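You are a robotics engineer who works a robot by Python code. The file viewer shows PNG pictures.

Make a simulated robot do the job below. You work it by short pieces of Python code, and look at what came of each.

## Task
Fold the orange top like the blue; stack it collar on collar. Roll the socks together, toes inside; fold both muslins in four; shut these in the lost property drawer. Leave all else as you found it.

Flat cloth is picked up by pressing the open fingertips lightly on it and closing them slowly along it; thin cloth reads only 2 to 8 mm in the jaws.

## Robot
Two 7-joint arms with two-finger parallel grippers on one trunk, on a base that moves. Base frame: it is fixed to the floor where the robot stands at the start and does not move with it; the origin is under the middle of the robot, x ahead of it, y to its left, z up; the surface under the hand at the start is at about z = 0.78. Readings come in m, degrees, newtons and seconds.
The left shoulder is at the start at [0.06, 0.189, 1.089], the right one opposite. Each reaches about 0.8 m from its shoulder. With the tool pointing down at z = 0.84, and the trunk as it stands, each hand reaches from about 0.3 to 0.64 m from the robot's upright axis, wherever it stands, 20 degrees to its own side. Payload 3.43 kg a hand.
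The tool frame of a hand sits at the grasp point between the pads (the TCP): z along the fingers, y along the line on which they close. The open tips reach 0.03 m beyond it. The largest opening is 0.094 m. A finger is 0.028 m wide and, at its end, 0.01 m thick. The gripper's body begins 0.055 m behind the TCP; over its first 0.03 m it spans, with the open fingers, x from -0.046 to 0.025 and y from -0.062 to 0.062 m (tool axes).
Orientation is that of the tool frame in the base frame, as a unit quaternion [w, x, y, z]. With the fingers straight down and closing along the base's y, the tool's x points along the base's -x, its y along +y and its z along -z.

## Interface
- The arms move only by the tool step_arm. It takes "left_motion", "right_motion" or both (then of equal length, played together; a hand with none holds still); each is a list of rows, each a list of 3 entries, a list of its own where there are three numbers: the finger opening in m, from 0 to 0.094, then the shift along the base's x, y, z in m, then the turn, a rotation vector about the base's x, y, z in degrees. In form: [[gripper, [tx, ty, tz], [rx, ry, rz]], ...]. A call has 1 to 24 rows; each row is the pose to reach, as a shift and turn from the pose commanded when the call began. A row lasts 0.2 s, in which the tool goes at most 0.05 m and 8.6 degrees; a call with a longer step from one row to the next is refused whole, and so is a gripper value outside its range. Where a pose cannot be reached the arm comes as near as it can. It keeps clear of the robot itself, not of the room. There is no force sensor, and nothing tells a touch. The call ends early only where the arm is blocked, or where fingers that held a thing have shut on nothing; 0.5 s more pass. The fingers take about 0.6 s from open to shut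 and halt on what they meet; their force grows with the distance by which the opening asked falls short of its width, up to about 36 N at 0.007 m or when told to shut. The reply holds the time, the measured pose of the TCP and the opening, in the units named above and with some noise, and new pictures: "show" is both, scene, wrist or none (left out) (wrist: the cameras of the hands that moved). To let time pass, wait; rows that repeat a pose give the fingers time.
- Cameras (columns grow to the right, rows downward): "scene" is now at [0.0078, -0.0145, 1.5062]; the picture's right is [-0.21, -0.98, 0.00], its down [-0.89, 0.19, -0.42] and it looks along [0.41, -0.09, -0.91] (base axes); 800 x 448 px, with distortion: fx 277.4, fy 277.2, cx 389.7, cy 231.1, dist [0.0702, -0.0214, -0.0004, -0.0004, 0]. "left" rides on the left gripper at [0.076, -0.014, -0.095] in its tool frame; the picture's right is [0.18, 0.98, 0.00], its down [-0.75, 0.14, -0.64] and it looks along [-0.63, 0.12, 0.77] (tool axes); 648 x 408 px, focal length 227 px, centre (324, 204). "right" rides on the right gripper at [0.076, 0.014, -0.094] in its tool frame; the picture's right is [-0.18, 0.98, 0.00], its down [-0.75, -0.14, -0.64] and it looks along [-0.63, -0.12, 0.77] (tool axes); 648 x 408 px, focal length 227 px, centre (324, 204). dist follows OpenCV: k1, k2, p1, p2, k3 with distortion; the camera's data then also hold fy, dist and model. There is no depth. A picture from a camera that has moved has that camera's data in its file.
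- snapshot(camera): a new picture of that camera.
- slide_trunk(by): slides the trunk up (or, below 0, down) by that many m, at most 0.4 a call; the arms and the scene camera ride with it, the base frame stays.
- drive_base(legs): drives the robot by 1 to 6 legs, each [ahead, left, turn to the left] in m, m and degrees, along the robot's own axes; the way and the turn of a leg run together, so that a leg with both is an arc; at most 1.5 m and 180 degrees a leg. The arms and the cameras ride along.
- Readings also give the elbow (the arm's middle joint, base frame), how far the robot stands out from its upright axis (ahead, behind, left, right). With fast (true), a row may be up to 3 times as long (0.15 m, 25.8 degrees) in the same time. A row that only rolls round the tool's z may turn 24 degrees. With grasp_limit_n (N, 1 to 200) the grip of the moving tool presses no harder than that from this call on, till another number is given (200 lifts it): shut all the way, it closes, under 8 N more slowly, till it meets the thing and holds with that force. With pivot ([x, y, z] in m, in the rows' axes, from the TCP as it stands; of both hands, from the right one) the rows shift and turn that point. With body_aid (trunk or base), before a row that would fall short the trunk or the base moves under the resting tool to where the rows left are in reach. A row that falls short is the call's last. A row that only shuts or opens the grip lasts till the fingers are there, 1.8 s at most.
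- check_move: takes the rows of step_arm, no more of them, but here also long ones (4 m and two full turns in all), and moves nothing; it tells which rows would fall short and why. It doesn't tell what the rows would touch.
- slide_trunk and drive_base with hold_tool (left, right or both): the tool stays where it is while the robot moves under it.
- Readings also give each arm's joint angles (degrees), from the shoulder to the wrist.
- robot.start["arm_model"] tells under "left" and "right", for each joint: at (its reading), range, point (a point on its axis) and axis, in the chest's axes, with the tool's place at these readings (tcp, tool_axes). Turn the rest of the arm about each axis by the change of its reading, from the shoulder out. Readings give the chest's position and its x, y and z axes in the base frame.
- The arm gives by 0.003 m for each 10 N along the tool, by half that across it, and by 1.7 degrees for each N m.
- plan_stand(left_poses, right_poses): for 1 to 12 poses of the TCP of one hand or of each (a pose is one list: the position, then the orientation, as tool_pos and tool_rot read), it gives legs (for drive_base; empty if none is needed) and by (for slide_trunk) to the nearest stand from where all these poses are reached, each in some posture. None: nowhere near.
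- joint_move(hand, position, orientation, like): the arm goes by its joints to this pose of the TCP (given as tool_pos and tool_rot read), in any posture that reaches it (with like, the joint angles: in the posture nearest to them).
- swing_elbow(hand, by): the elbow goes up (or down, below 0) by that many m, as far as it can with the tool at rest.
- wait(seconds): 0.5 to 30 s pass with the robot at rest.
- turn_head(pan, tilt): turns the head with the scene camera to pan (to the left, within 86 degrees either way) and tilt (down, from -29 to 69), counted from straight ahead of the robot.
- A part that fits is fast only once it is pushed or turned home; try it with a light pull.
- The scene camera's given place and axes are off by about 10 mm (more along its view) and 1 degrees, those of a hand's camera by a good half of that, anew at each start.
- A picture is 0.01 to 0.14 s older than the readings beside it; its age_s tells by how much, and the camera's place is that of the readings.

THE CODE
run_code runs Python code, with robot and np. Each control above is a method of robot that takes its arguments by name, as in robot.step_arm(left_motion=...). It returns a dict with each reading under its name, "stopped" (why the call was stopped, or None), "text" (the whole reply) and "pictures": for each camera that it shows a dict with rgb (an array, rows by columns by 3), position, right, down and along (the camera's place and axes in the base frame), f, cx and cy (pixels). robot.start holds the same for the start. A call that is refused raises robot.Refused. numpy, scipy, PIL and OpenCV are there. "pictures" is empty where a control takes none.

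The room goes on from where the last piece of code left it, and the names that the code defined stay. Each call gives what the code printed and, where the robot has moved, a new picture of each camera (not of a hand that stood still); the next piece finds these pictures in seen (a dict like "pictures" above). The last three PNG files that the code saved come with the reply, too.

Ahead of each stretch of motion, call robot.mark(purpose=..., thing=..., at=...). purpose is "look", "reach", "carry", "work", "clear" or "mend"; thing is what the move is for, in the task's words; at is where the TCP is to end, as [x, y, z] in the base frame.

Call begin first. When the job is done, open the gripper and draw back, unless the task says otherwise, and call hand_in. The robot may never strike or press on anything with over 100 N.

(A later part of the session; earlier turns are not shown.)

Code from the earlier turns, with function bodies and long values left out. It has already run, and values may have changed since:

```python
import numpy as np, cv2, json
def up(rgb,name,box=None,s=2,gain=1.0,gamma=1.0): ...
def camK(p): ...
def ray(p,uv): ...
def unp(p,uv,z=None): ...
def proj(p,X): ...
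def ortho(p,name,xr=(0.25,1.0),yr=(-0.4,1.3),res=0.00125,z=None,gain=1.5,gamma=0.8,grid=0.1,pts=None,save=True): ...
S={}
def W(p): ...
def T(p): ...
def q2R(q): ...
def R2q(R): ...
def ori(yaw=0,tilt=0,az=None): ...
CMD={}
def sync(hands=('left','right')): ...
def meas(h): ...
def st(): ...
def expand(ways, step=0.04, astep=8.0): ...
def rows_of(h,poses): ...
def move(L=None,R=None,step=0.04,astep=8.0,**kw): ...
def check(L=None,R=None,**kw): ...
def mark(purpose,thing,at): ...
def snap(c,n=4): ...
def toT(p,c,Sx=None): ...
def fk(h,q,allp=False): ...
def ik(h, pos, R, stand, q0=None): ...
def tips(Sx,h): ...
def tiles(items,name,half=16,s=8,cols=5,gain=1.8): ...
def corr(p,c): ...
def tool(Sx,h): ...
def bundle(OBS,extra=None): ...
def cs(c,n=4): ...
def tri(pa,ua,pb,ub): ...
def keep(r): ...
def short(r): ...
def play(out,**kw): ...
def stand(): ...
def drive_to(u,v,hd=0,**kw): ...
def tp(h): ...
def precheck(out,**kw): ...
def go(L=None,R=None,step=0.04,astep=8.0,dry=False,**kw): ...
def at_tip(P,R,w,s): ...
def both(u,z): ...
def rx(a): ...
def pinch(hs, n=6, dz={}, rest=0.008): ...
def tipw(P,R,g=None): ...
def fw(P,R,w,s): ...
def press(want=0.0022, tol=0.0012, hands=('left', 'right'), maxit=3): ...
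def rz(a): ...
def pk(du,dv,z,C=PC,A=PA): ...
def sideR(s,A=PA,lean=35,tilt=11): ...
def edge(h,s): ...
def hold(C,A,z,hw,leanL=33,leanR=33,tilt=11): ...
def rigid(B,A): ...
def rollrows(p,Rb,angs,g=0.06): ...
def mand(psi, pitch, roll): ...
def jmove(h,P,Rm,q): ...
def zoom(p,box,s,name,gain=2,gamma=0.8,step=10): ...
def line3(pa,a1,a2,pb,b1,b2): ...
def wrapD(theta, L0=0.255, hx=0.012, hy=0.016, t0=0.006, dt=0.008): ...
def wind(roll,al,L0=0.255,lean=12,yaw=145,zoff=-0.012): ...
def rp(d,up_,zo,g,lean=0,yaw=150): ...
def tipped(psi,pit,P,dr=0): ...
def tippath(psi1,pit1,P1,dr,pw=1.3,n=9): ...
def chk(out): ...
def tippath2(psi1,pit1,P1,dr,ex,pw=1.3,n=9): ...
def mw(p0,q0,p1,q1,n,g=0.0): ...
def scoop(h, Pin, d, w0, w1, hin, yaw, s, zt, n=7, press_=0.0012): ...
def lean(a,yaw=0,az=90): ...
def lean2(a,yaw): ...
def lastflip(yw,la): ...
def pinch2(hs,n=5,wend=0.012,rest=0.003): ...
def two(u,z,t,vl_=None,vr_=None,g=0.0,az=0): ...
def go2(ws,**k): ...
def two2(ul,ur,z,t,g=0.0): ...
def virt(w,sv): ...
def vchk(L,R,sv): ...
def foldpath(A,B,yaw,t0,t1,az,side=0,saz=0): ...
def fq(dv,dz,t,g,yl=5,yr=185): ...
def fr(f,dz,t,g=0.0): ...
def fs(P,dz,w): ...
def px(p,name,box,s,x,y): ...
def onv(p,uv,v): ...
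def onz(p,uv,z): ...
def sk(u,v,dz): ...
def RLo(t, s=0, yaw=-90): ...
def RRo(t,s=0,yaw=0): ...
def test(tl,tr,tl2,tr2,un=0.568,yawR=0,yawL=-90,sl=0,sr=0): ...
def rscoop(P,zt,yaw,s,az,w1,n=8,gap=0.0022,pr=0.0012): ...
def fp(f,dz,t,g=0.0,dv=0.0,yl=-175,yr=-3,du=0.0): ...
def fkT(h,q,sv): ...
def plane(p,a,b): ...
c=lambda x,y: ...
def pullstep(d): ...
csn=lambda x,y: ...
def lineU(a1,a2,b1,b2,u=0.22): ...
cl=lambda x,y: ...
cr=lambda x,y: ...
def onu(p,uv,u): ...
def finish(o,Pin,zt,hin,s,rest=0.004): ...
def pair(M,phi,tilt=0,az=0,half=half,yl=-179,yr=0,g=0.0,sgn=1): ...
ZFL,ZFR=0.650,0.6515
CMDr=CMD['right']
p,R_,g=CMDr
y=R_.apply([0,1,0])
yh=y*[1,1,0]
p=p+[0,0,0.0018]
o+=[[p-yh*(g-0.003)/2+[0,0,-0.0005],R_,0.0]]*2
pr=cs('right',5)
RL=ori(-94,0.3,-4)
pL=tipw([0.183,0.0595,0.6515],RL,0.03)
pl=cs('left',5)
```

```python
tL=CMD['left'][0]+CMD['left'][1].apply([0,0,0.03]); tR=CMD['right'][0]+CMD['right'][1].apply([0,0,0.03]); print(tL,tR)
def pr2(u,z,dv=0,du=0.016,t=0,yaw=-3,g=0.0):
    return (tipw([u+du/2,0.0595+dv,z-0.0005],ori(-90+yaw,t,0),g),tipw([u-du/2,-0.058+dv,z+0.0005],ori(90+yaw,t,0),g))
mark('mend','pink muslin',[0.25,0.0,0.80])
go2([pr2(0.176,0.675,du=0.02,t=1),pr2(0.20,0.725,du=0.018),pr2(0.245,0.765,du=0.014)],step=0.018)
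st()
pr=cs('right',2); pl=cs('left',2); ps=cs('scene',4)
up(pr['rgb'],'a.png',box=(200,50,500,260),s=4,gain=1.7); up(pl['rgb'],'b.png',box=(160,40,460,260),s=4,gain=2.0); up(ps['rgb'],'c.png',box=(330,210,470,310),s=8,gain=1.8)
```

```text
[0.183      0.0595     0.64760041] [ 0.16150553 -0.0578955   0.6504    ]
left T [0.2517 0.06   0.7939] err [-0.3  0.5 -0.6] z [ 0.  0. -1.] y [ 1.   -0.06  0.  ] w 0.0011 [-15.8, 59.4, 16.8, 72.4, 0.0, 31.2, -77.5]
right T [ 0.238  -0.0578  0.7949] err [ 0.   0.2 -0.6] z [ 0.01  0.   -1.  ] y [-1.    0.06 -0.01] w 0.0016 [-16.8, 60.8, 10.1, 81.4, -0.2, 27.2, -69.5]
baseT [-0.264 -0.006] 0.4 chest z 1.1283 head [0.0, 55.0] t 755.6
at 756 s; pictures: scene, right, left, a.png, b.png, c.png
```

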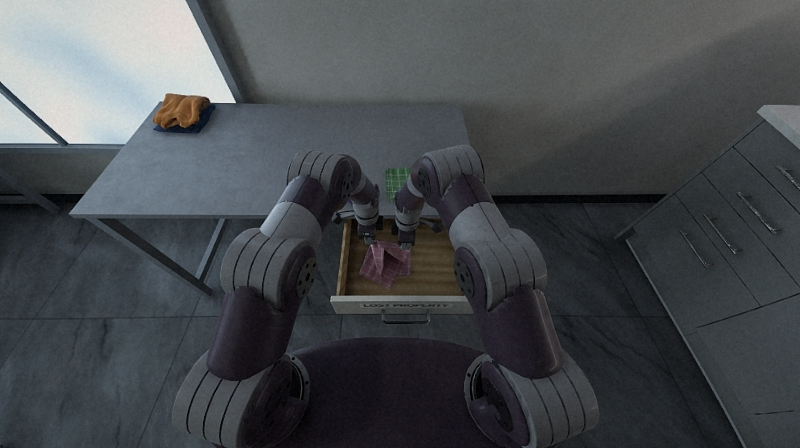

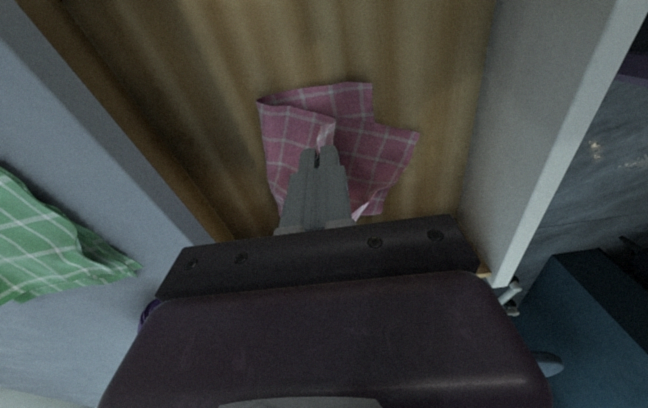

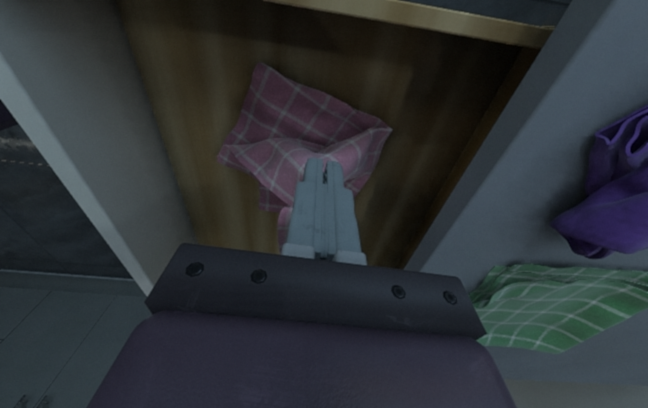

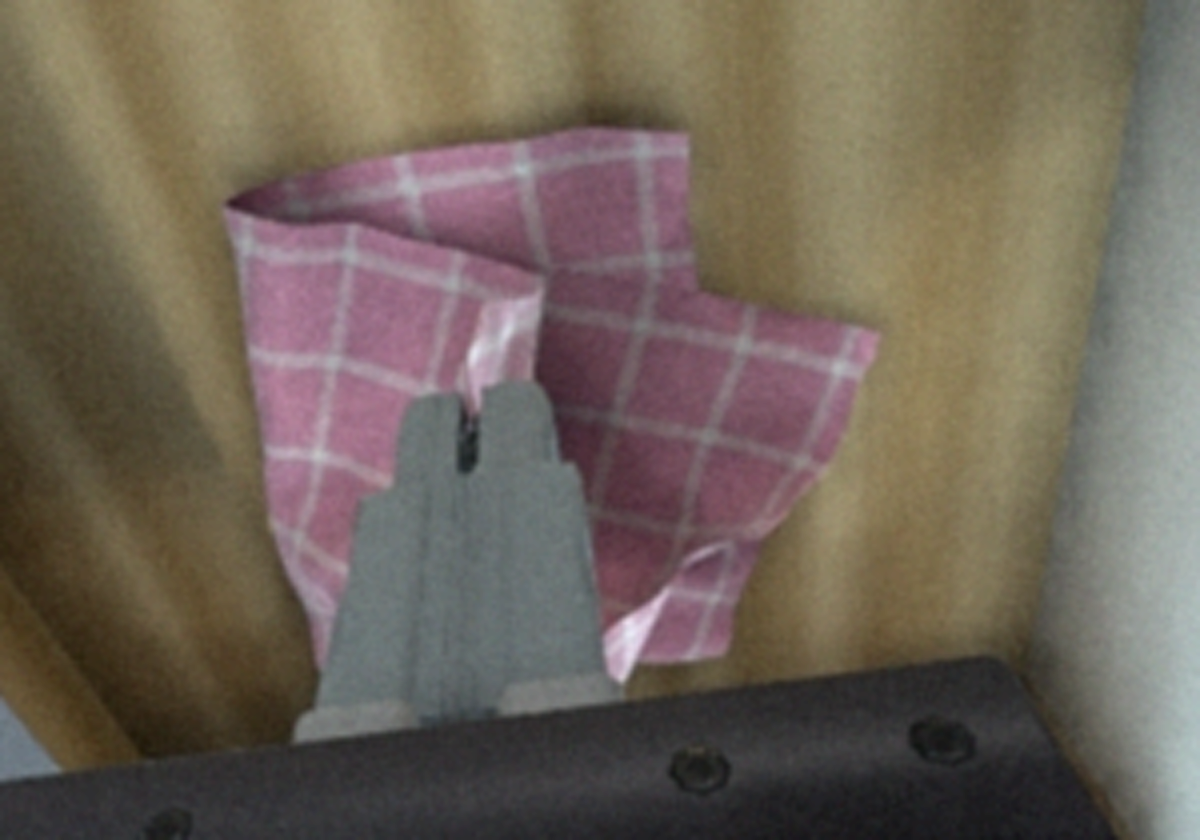

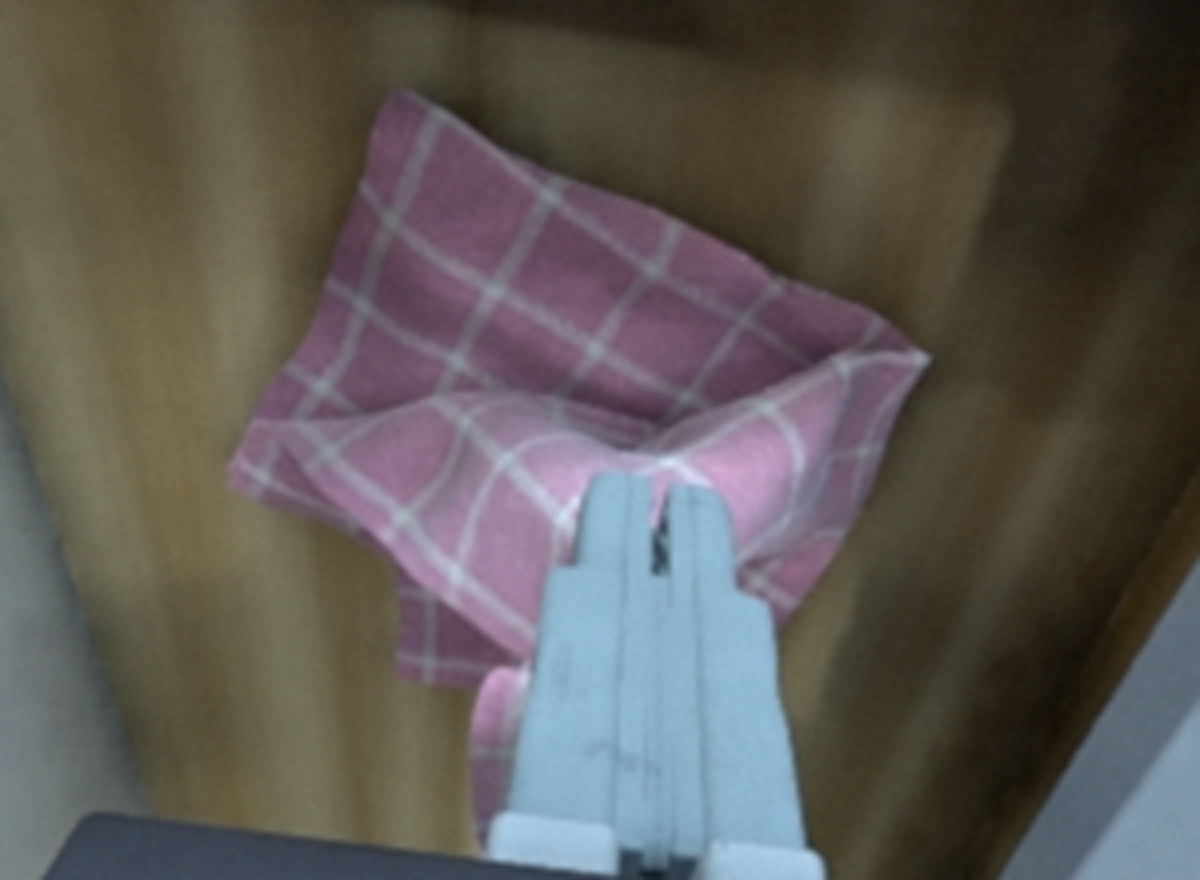

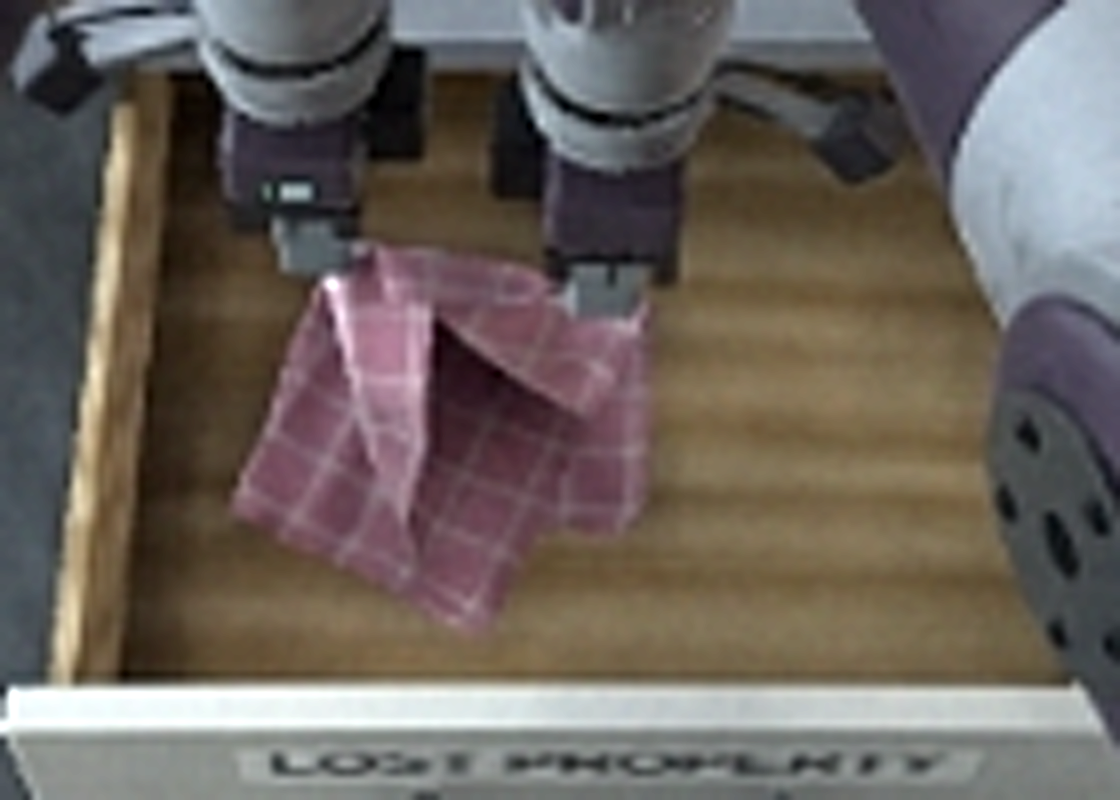

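```python
mark('mend','pink muslin',[0.285,-0.058,0.70])
Lw=lambda u,v,z,g=0.0,yaw=-93,t=0,az=0: tipw([u,v,z],ori(yaw,t,az),g)
Rw=lambda u,v,z,g=0.0,yaw=87,t=0,az=0: tipw([u,v,z],ori(yaw,t,az),g)
go2([(Lw(0.275,0.06,0.735),Rw(0.262,-0.058,0.735)),(Lw(0.292,0.06,0.695),Rw(0.282,-0.058,0.69)),(Lw(0.295,0.06,0.69),Rw(0.287,-0.058,0.674))],step=0.016)
st()
pr=cs('right',3); pl=cs('left',3); ps=cs('scene',5)
up(pr['rgb'],'a.png',box=(240,60,560,270),s=4,gain=1.7); up(pl['rgb'],'b.png',box=(90,40,410,270),s=4,gain=2.0); up(ps['rgb'],'c.png',box=(330,210,470,310),s=8,gain=1.8)
```

```text
left T [0.295  0.0592 0.72  ] err [ 0.  -0.8  0. ] z [ 0.  0. -1.] y [ 1.   -0.06  0.  ] w 0.0011 [-14.5, 81.2, 9.5, 50.7, 0.0, 38.4, -78.7]
right T [ 0.2877 -0.0577  0.7036] err [ 0.7  0.3 -0.4] z [ 0.  0. -1.] y [-1.    0.06 -0.  ] w 0.0016 [-15.2, 85.5, 3.6, 54.9, -0.1, 35.7, -71.3]
baseT [-0.264 -0.006] 0.4 chest z 1.1284 head [0.0, 55.0] t 758.6
at 759 s; pictures: scene, right, left, a.png, b.png, c.png
```

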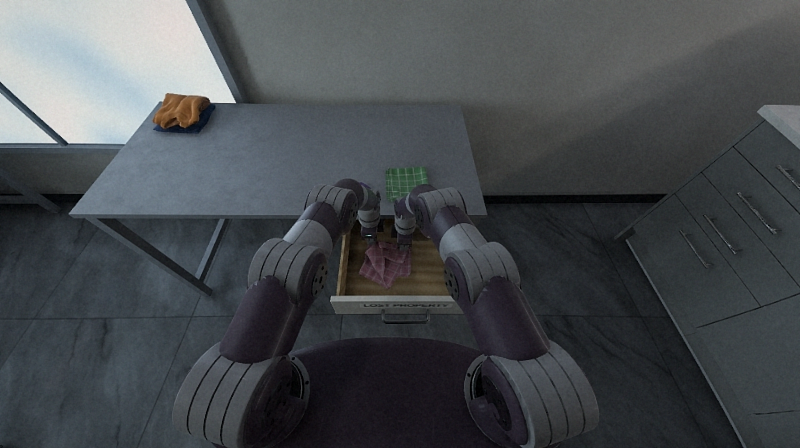

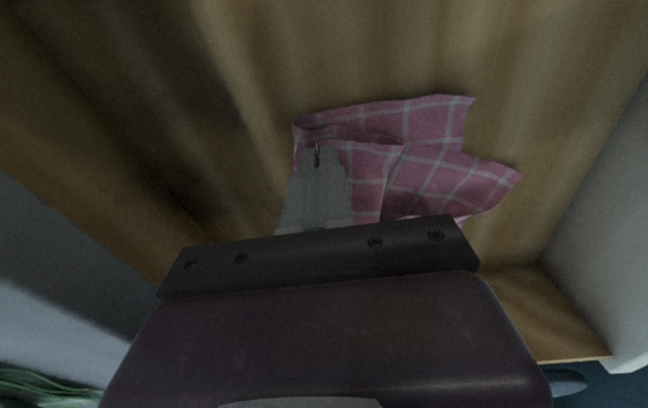

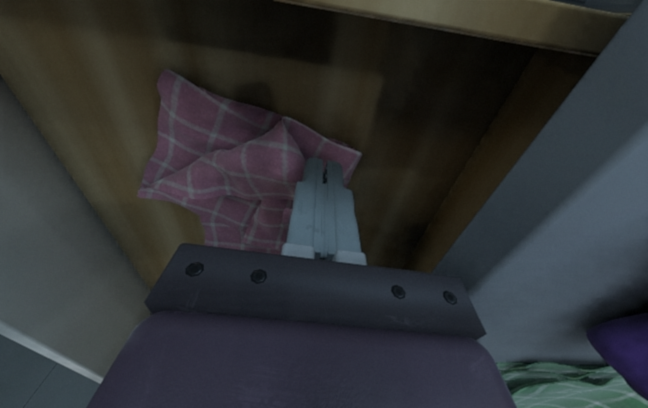

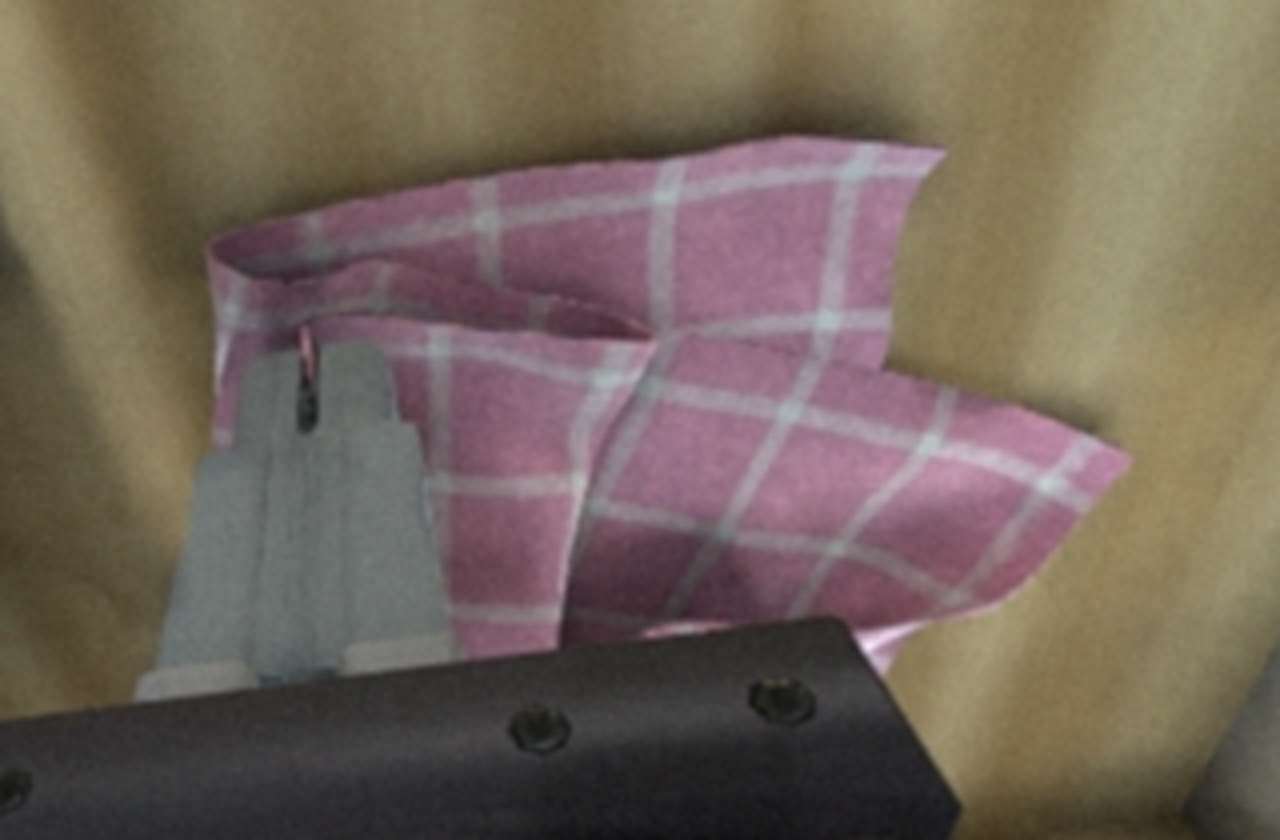

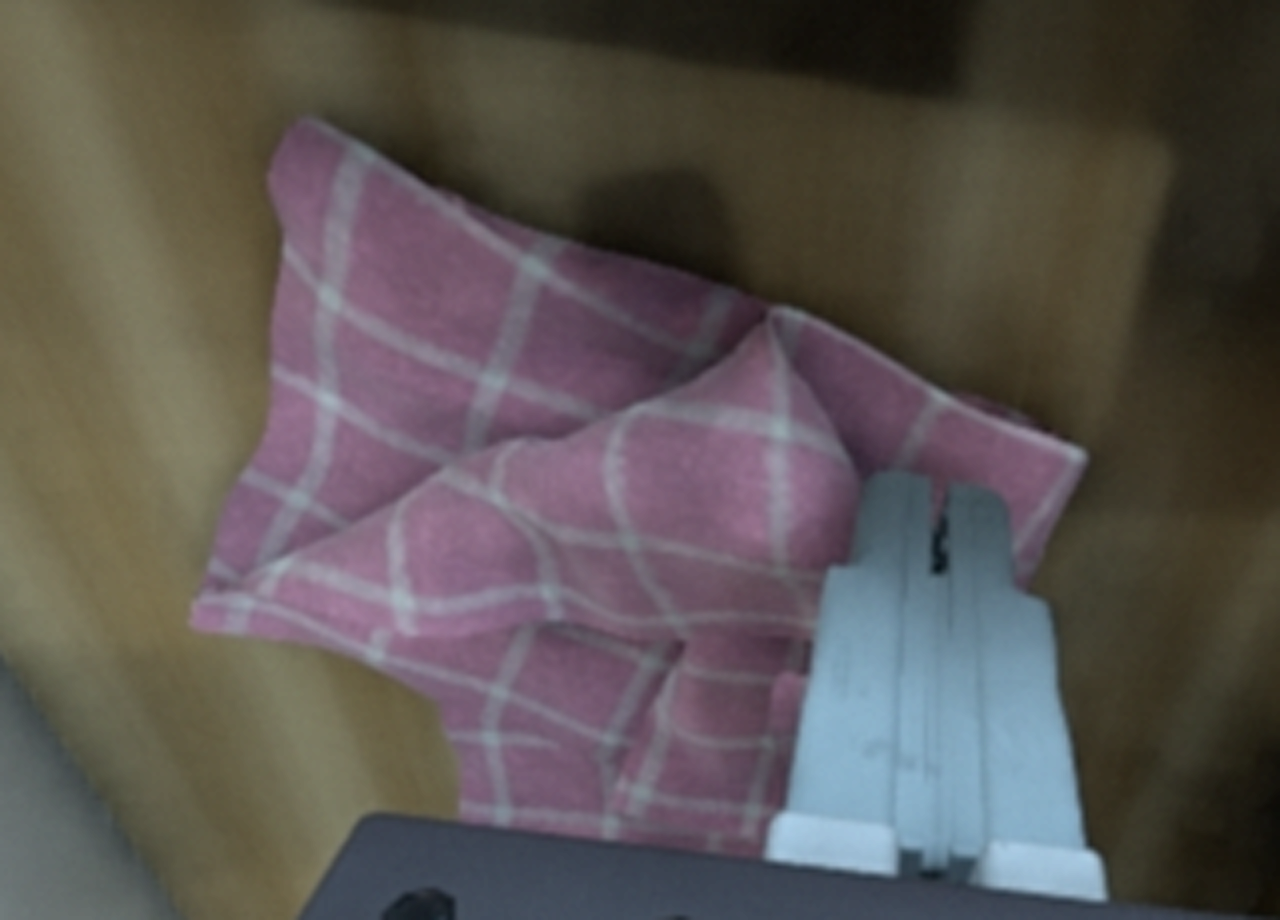

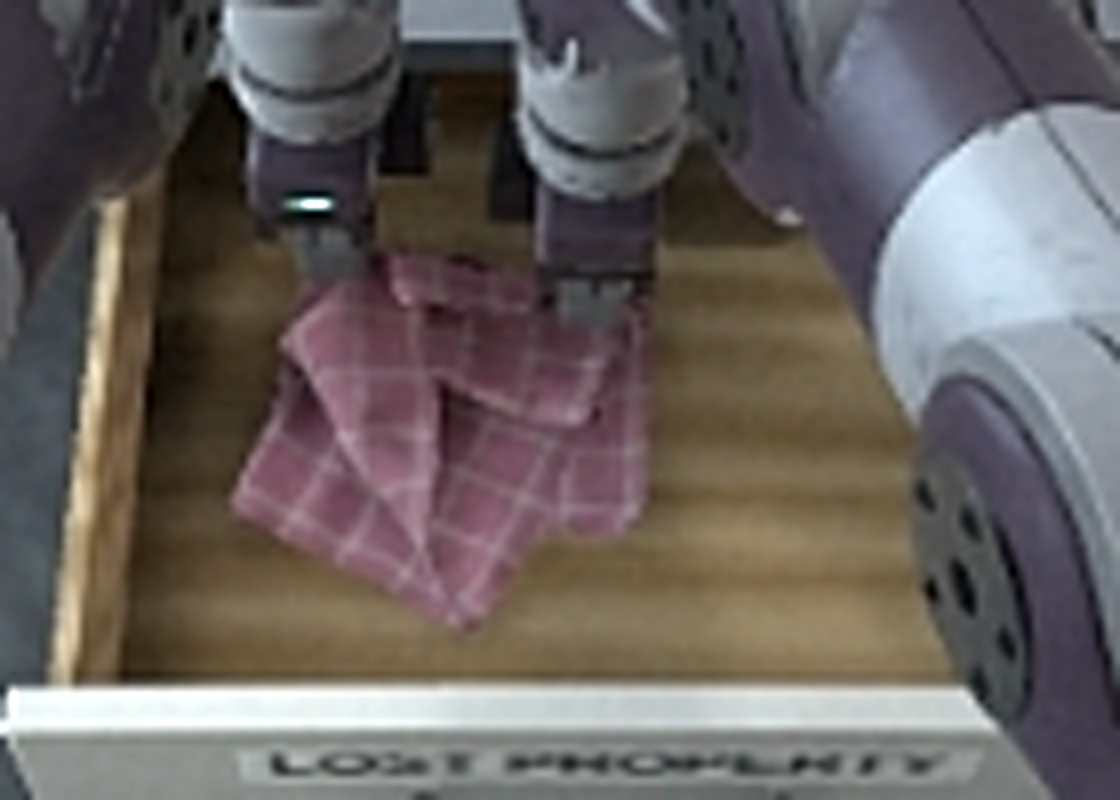

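```python
mark('mend','pink muslin',[0.157,-0.022,0.72])
go(R=[Rw(0.286,-0.058,0.667),Rw(0.287,-0.058,0.667,g=0.024),Rw(0.288,-0.062,0.70,g=0.028),Rw(0.23,-0.075,0.72,g=0.03,yaw=60),Rw(0.175,-0.05,0.72,g=0.034,yaw=10),Rw(0.157,-0.022,0.705,g=0.036,yaw=-22)],step=[0.01,0.01,0.018,0.03,0.03,0.03],astep=8.4)
st()
pr=cs('right',5); pl=cs('left',5); ps=cs('scene',5)
kw=dict(xr=(0.08,0.34),yr=(-0.14,0.16),res=0.0003,grid=0.02)
ortho(pr,'a.png',z=0.655,gain=1.7,**kw); ortho(pl,'b.png',z=0.654,gain=2.0,**kw); up(pr['rgb'],'c.png',box=(200,50,440,250),s=5,gain=1.7)
```

```text
left T [0.2948 0.0595 0.7198] err [-0.2 -0.5 -0.2] z [ 0.  0. -1.] y [ 1.   -0.06  0.  ] w 0.0011 [-14.5, 81.3, 9.4, 50.6, 0.0, 38.5, -78.7]
right T [ 0.1575 -0.0215  0.7344] err [ 0.5  0.5 -0.6] z [-0. -0. -1.] y [ 0.37  0.93 -0.  ] w 0.0354 [-25.3, 61.0, 19.8, 86.2, -0.4, 12.9, 47.9]
baseT [-0.264 -0.006] 0.4 chest z 1.1284 head [0.0, 55.0] t 762.9
at 763 s; pictures: scene, right, a.png, b.png, c.png
```

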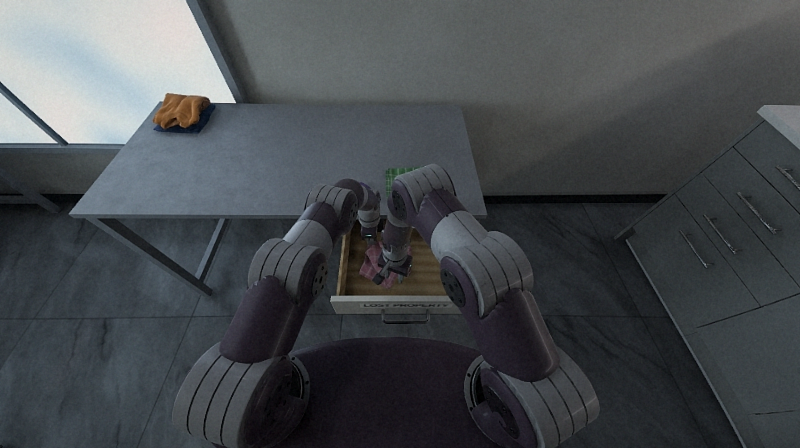

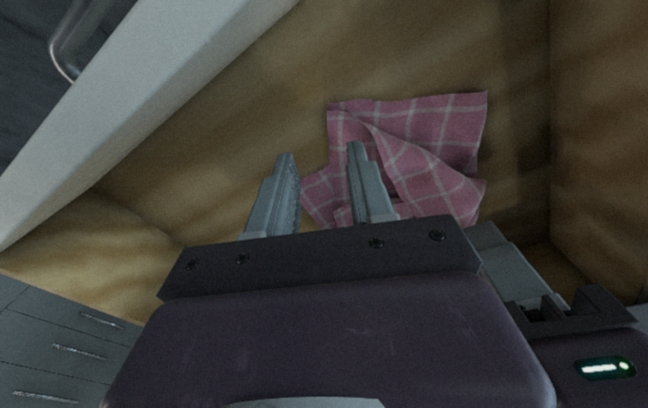

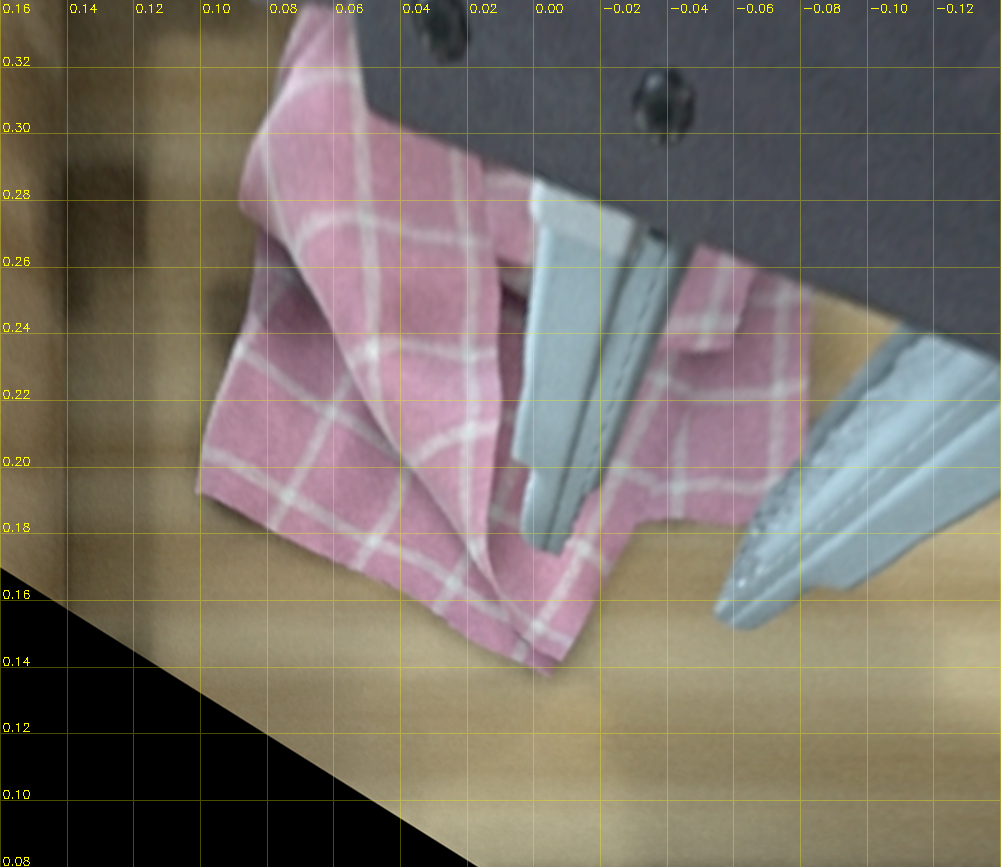

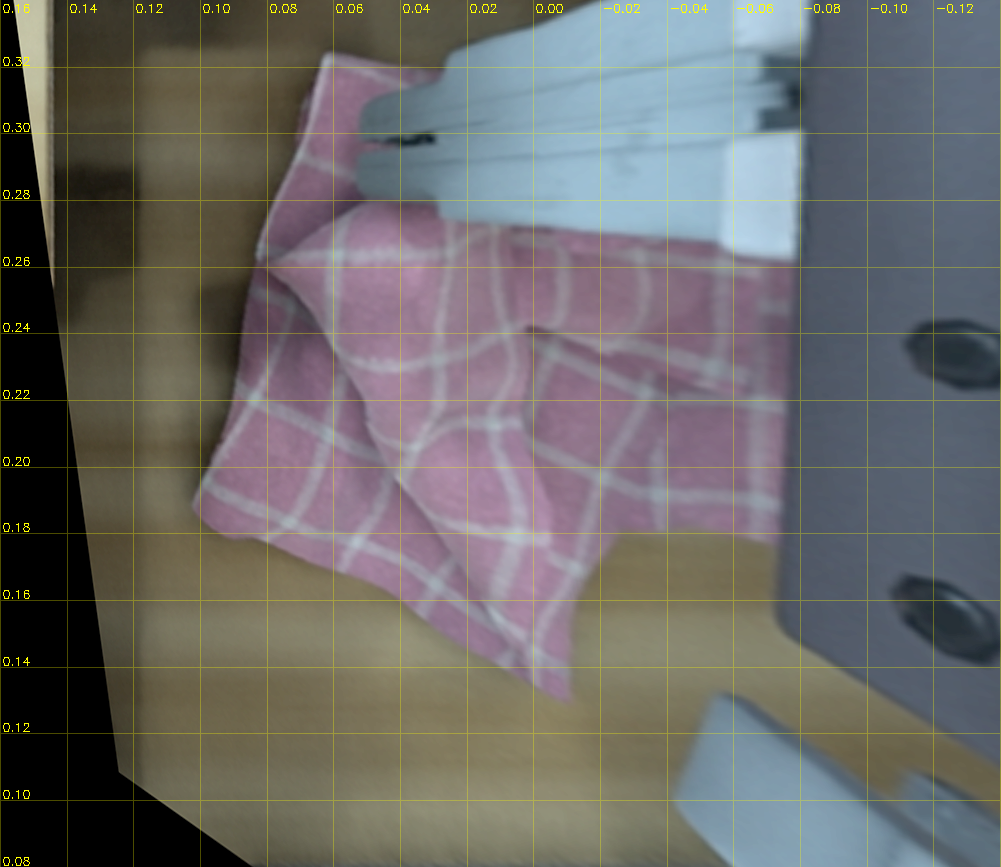

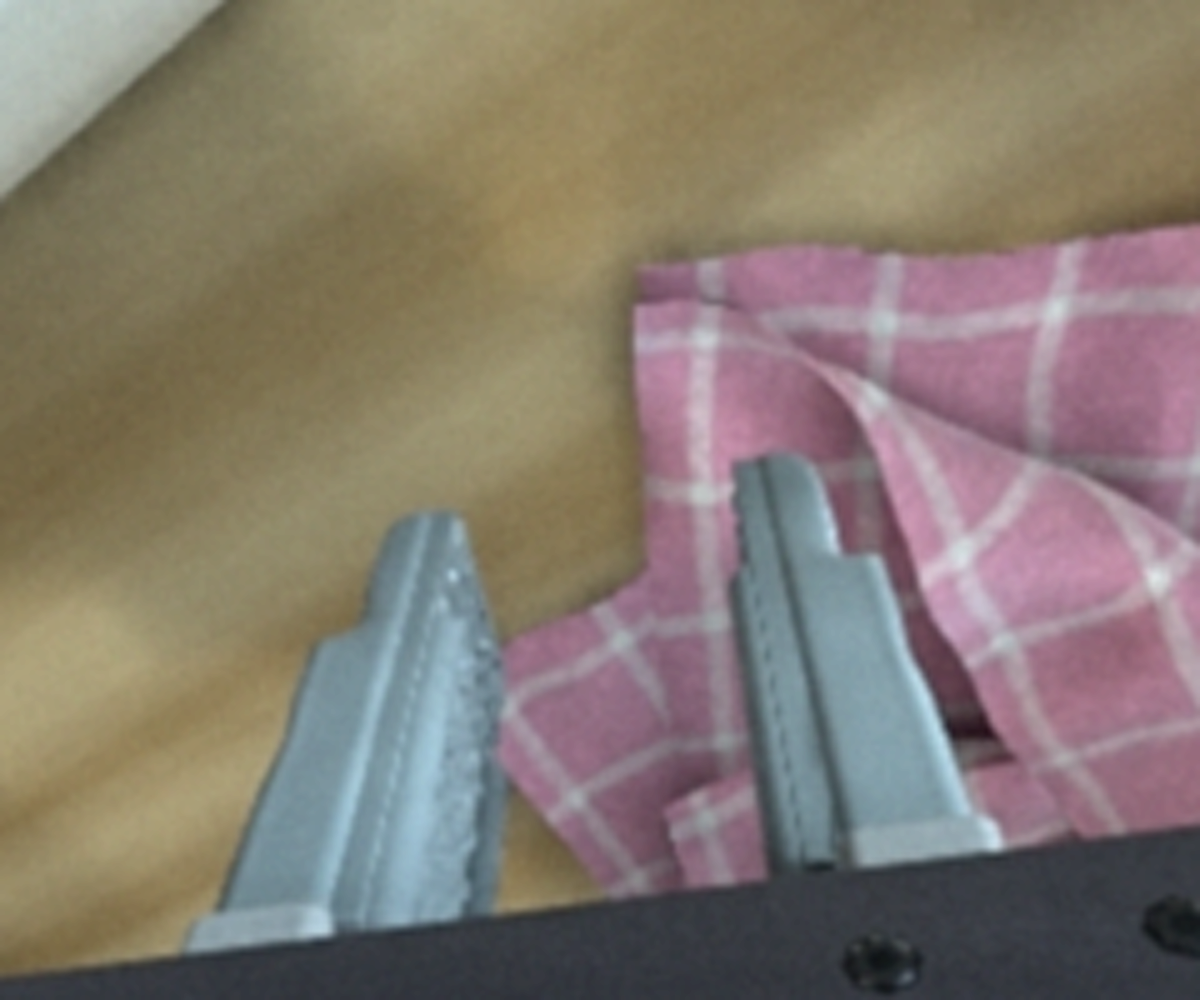

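```python
nI=np.array([0.485,0.875,0]); E=np.array([0.159,-0.018,0]); Pin=E+0.021*nI
o,th=scoop('right',Pin,nI,0.034,0.012,0.0008,-29,1,ZFR,n=7,press_=0.0017); print(th)
go(R=[(o[0][0]+[0,0,0.012],o[0][1],0.034),tuple(o[0])],step=[0.02,0.006])
e=meas('right')[2]-CMD['right'][0][2]; print('press',e)
pr=cs('right',3); up(pr['rgb'],'a.png',box=(220,90,420,250),s=5,gain=1.7); st()
```

```text
7.180755781458282
press 0.002065098179241387
left T [0.2945 0.0596 0.7201] err [-0.5 -0.4  0.1] z [ 0.  0. -1.] y [ 1.   -0.06  0.  ] w 0.0011 [-14.5, 81.4, 9.4, 50.5, 0.0, 38.5, -78.7]
right T [ 0.1605 -0.016   0.6833] err [0.4 0.  2.1] z [ 0.03  0.05 -1.  ] y [0.49 0.87 0.06] w 0.0354 [-24.7, 69.3, 21.4, 78.5, 13.7, 8.3, 40.7]
baseT [-0.264 -0.006] 0.4 chest z 1.1285 head [0.0, 55.0] t 764.2
at 764 s; pictures: scene, right, a.png
```

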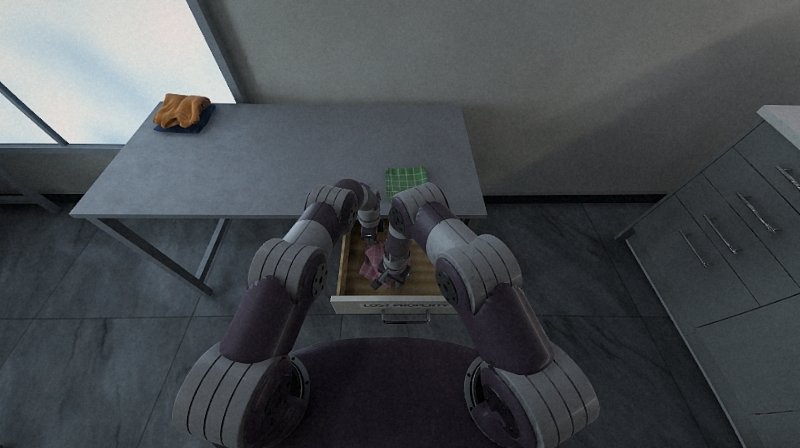

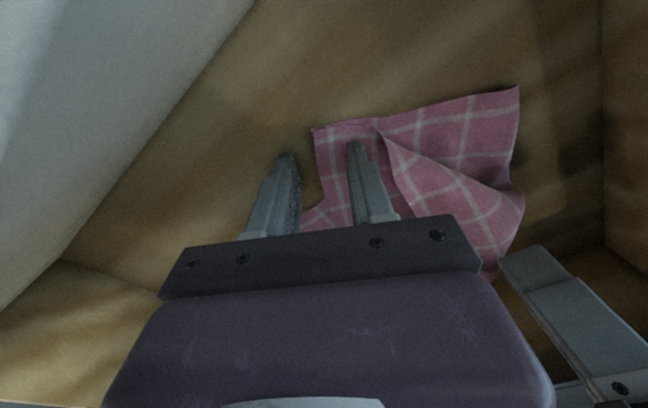

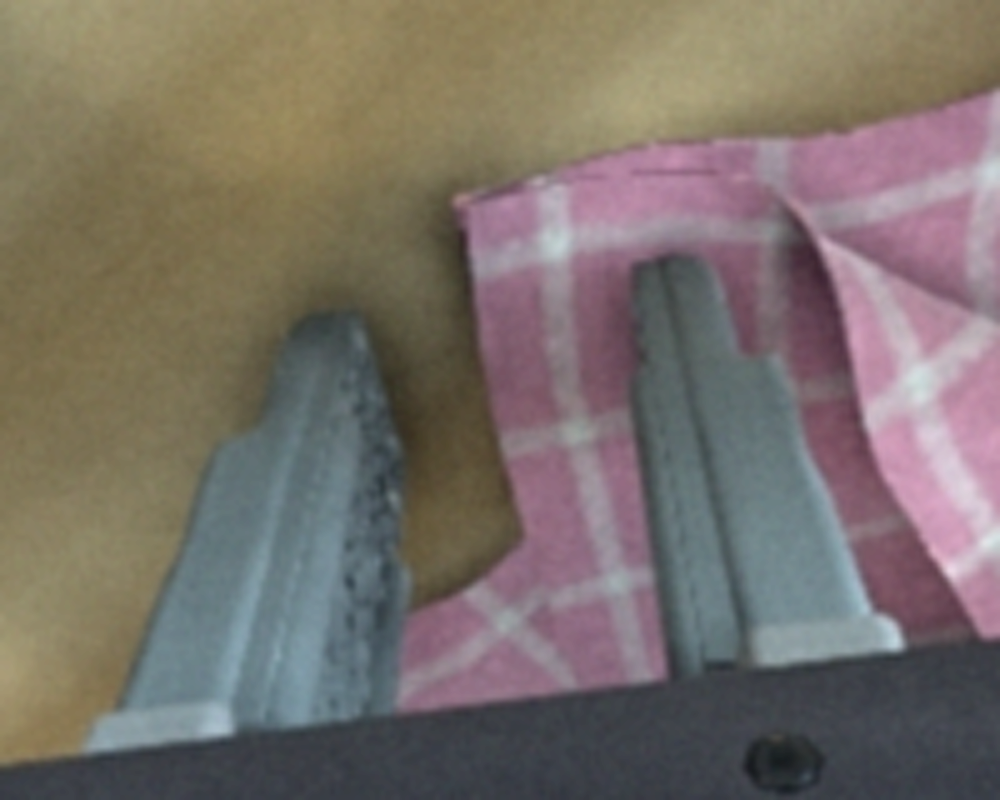

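```python
play({'right':finish(o[1:],Pin,ZFR,0.0008,1,rest=0.003)})
print(S['right_width'])
if S['right_width']>0.001:
    tR=CMD['right'][0]+CMD['right'][1].apply([0,0,0.03])
    go(R=[tipw(tR+[0,-0.006,0.022],ori(-27,2,61),0.0)],step=0.012)
st()
pr=cs('right',3); up(pr['rgb'],'a.png',box=(220,70,460,250),s=5,gain=1.7)
pl=cs('left',4); up(pl['rgb'],'b.png',box=(90,40,410,270),s=4,gain=2.0)
```

```text
0.003
left T [0.2948 0.0596 0.7202] err [-0.2 -0.4  0.2] z [ 0.  0. -1.] y [ 1.   -0.06  0.  ] w 0.0011 [-14.5, 81.3, 9.4, 50.6, 0.0, 38.5, -78.7]
right T [ 0.1677 -0.0078  0.7039] err [-0.3  0.1 -0.5] z [ 0.02  0.03 -1.  ] y [0.46 0.89 0.04] w 0.0016 [-25.7, 68.6, 16.6, 81.5, 6.1, 11.5, 47.2]
baseT [-0.264 -0.006] 0.4 chest z 1.1283 head [0.0, 55.0] t 767.3
at 767 s; pictures: scene, right, a.png, b.png
```

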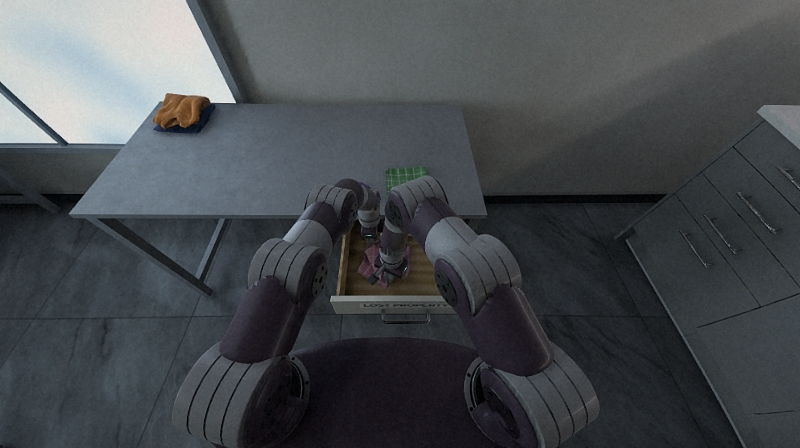

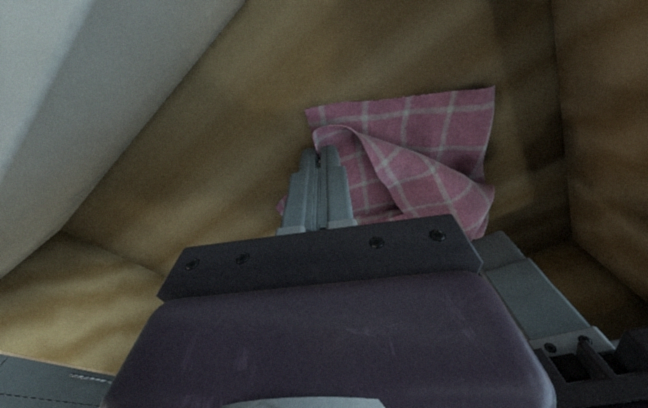

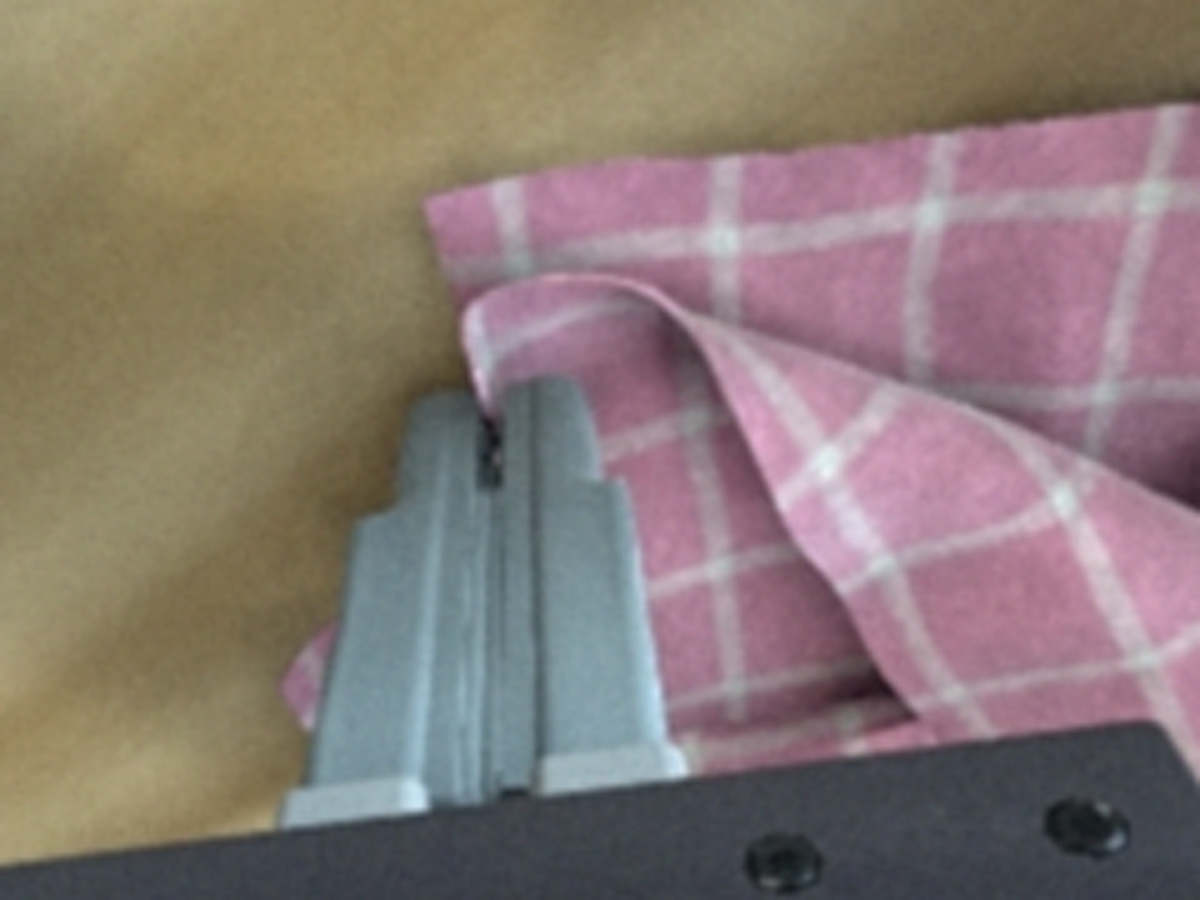

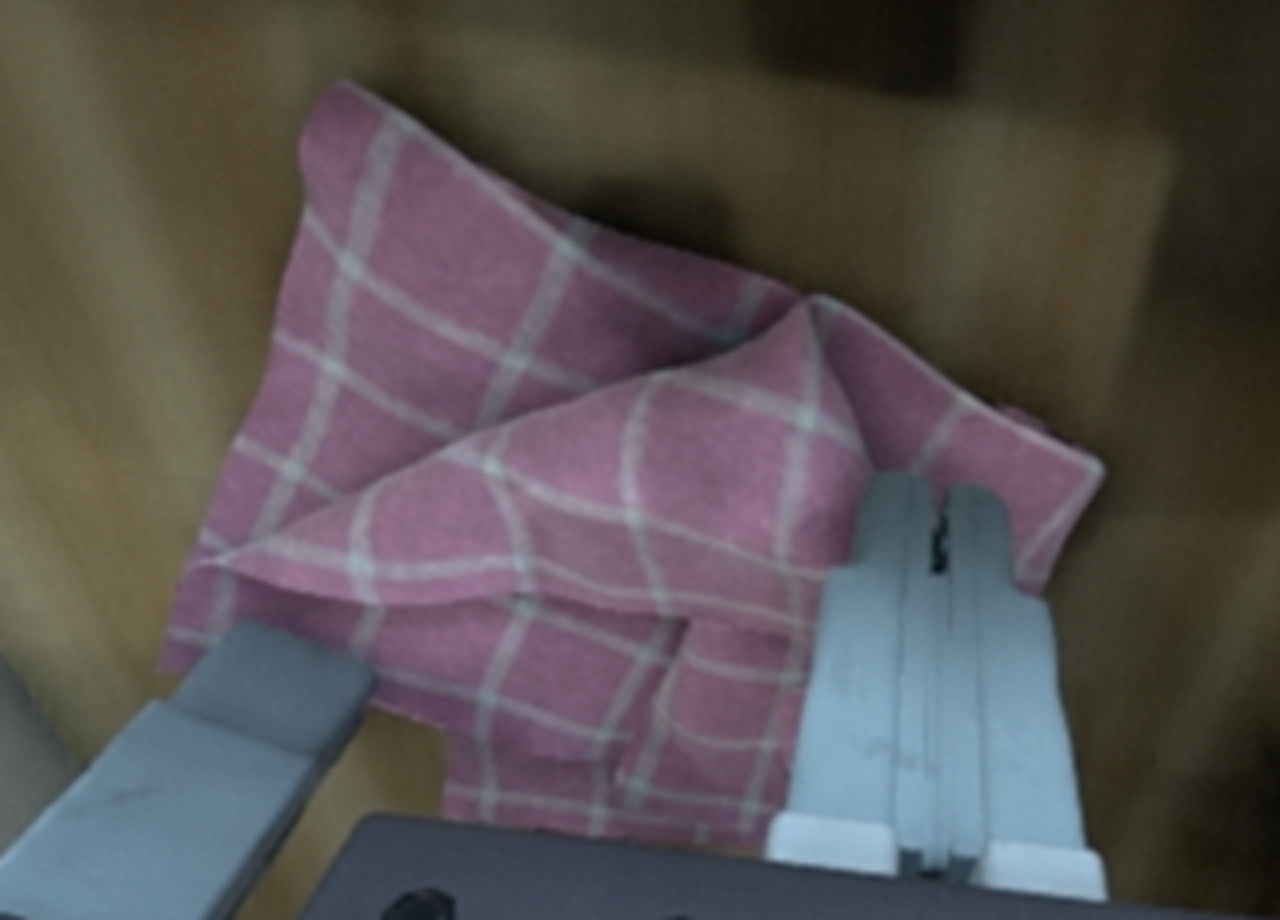

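```python
pr=cs('right',4)
FIc=onz(pr,(220+427/5,70+200/5),0.653); print('FI corner',FIc, 'edge pt',onz(pr,(220+452/5,70+295/5),0.653))
tE=np.array([0.875,-0.485,0]); E2=FIc*[1,1,0]+0.021*tE; print(E2)
Pin=E2+0.039*nI; R2=ori(-29,1.2,61); R3=ori(-29,-1.5,61)
zin=ZFR+0.0012
ways=[(at_tip([Pin[0],Pin[1],zin+0.012],R2,0.002,1),R2,0.0),(at_tip([Pin[0],Pin[1],zin-0.001],R3,0.002,1),R3,0.0),
      (at_tip([Pin[0],Pin[1],zin-0.001],R3,0.018,1),R3,0.018),(at_tip([Pin[0],Pin[1],zin-0.001],R3,0.03,1),R3,0.03),(at_tip([Pin[0],Pin[1],zin-0.001],R3,0.03,1),R3,0.03)]
go(R=ways,step=[0.014,0.007,0.005,0.004,0.01])
st()
pr=cs('right',3); up(pr['rgb'],'a.png',box=(220,70,460,250),s=5,gain=1.7)
```

```text
FI corner [0.13848675 0.0031763  0.653     ] edge pt [ 0.15050189 -0.00241677  0.653     ]
[ 0.15686175 -0.0070087   0.        ]
left T [0.2948 0.0599 0.7199] err [-0.2 -0.1 -0.1] z [ 0. -0. -1.] y [ 1.   -0.06  0.  ] w 0.0011 [-14.5, 81.4, 9.4, 50.5, 0.0, 38.6, -78.7]
right T [0.1711 0.0164 0.6844] err [2.2 1.7 2.3] z [-0.01 -0.02 -1.  ] y [ 0.49  0.87 -0.02] w 0.03 [-29.3, 75.4, 13.3, 73.7, -1.6, 18.4, 60.1]
baseT [-0.264 -0.006] 0.4 chest z 1.1284 head [0.0, 55.0] t 769.4
at 769 s; pictures: scene, right, a.png
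```

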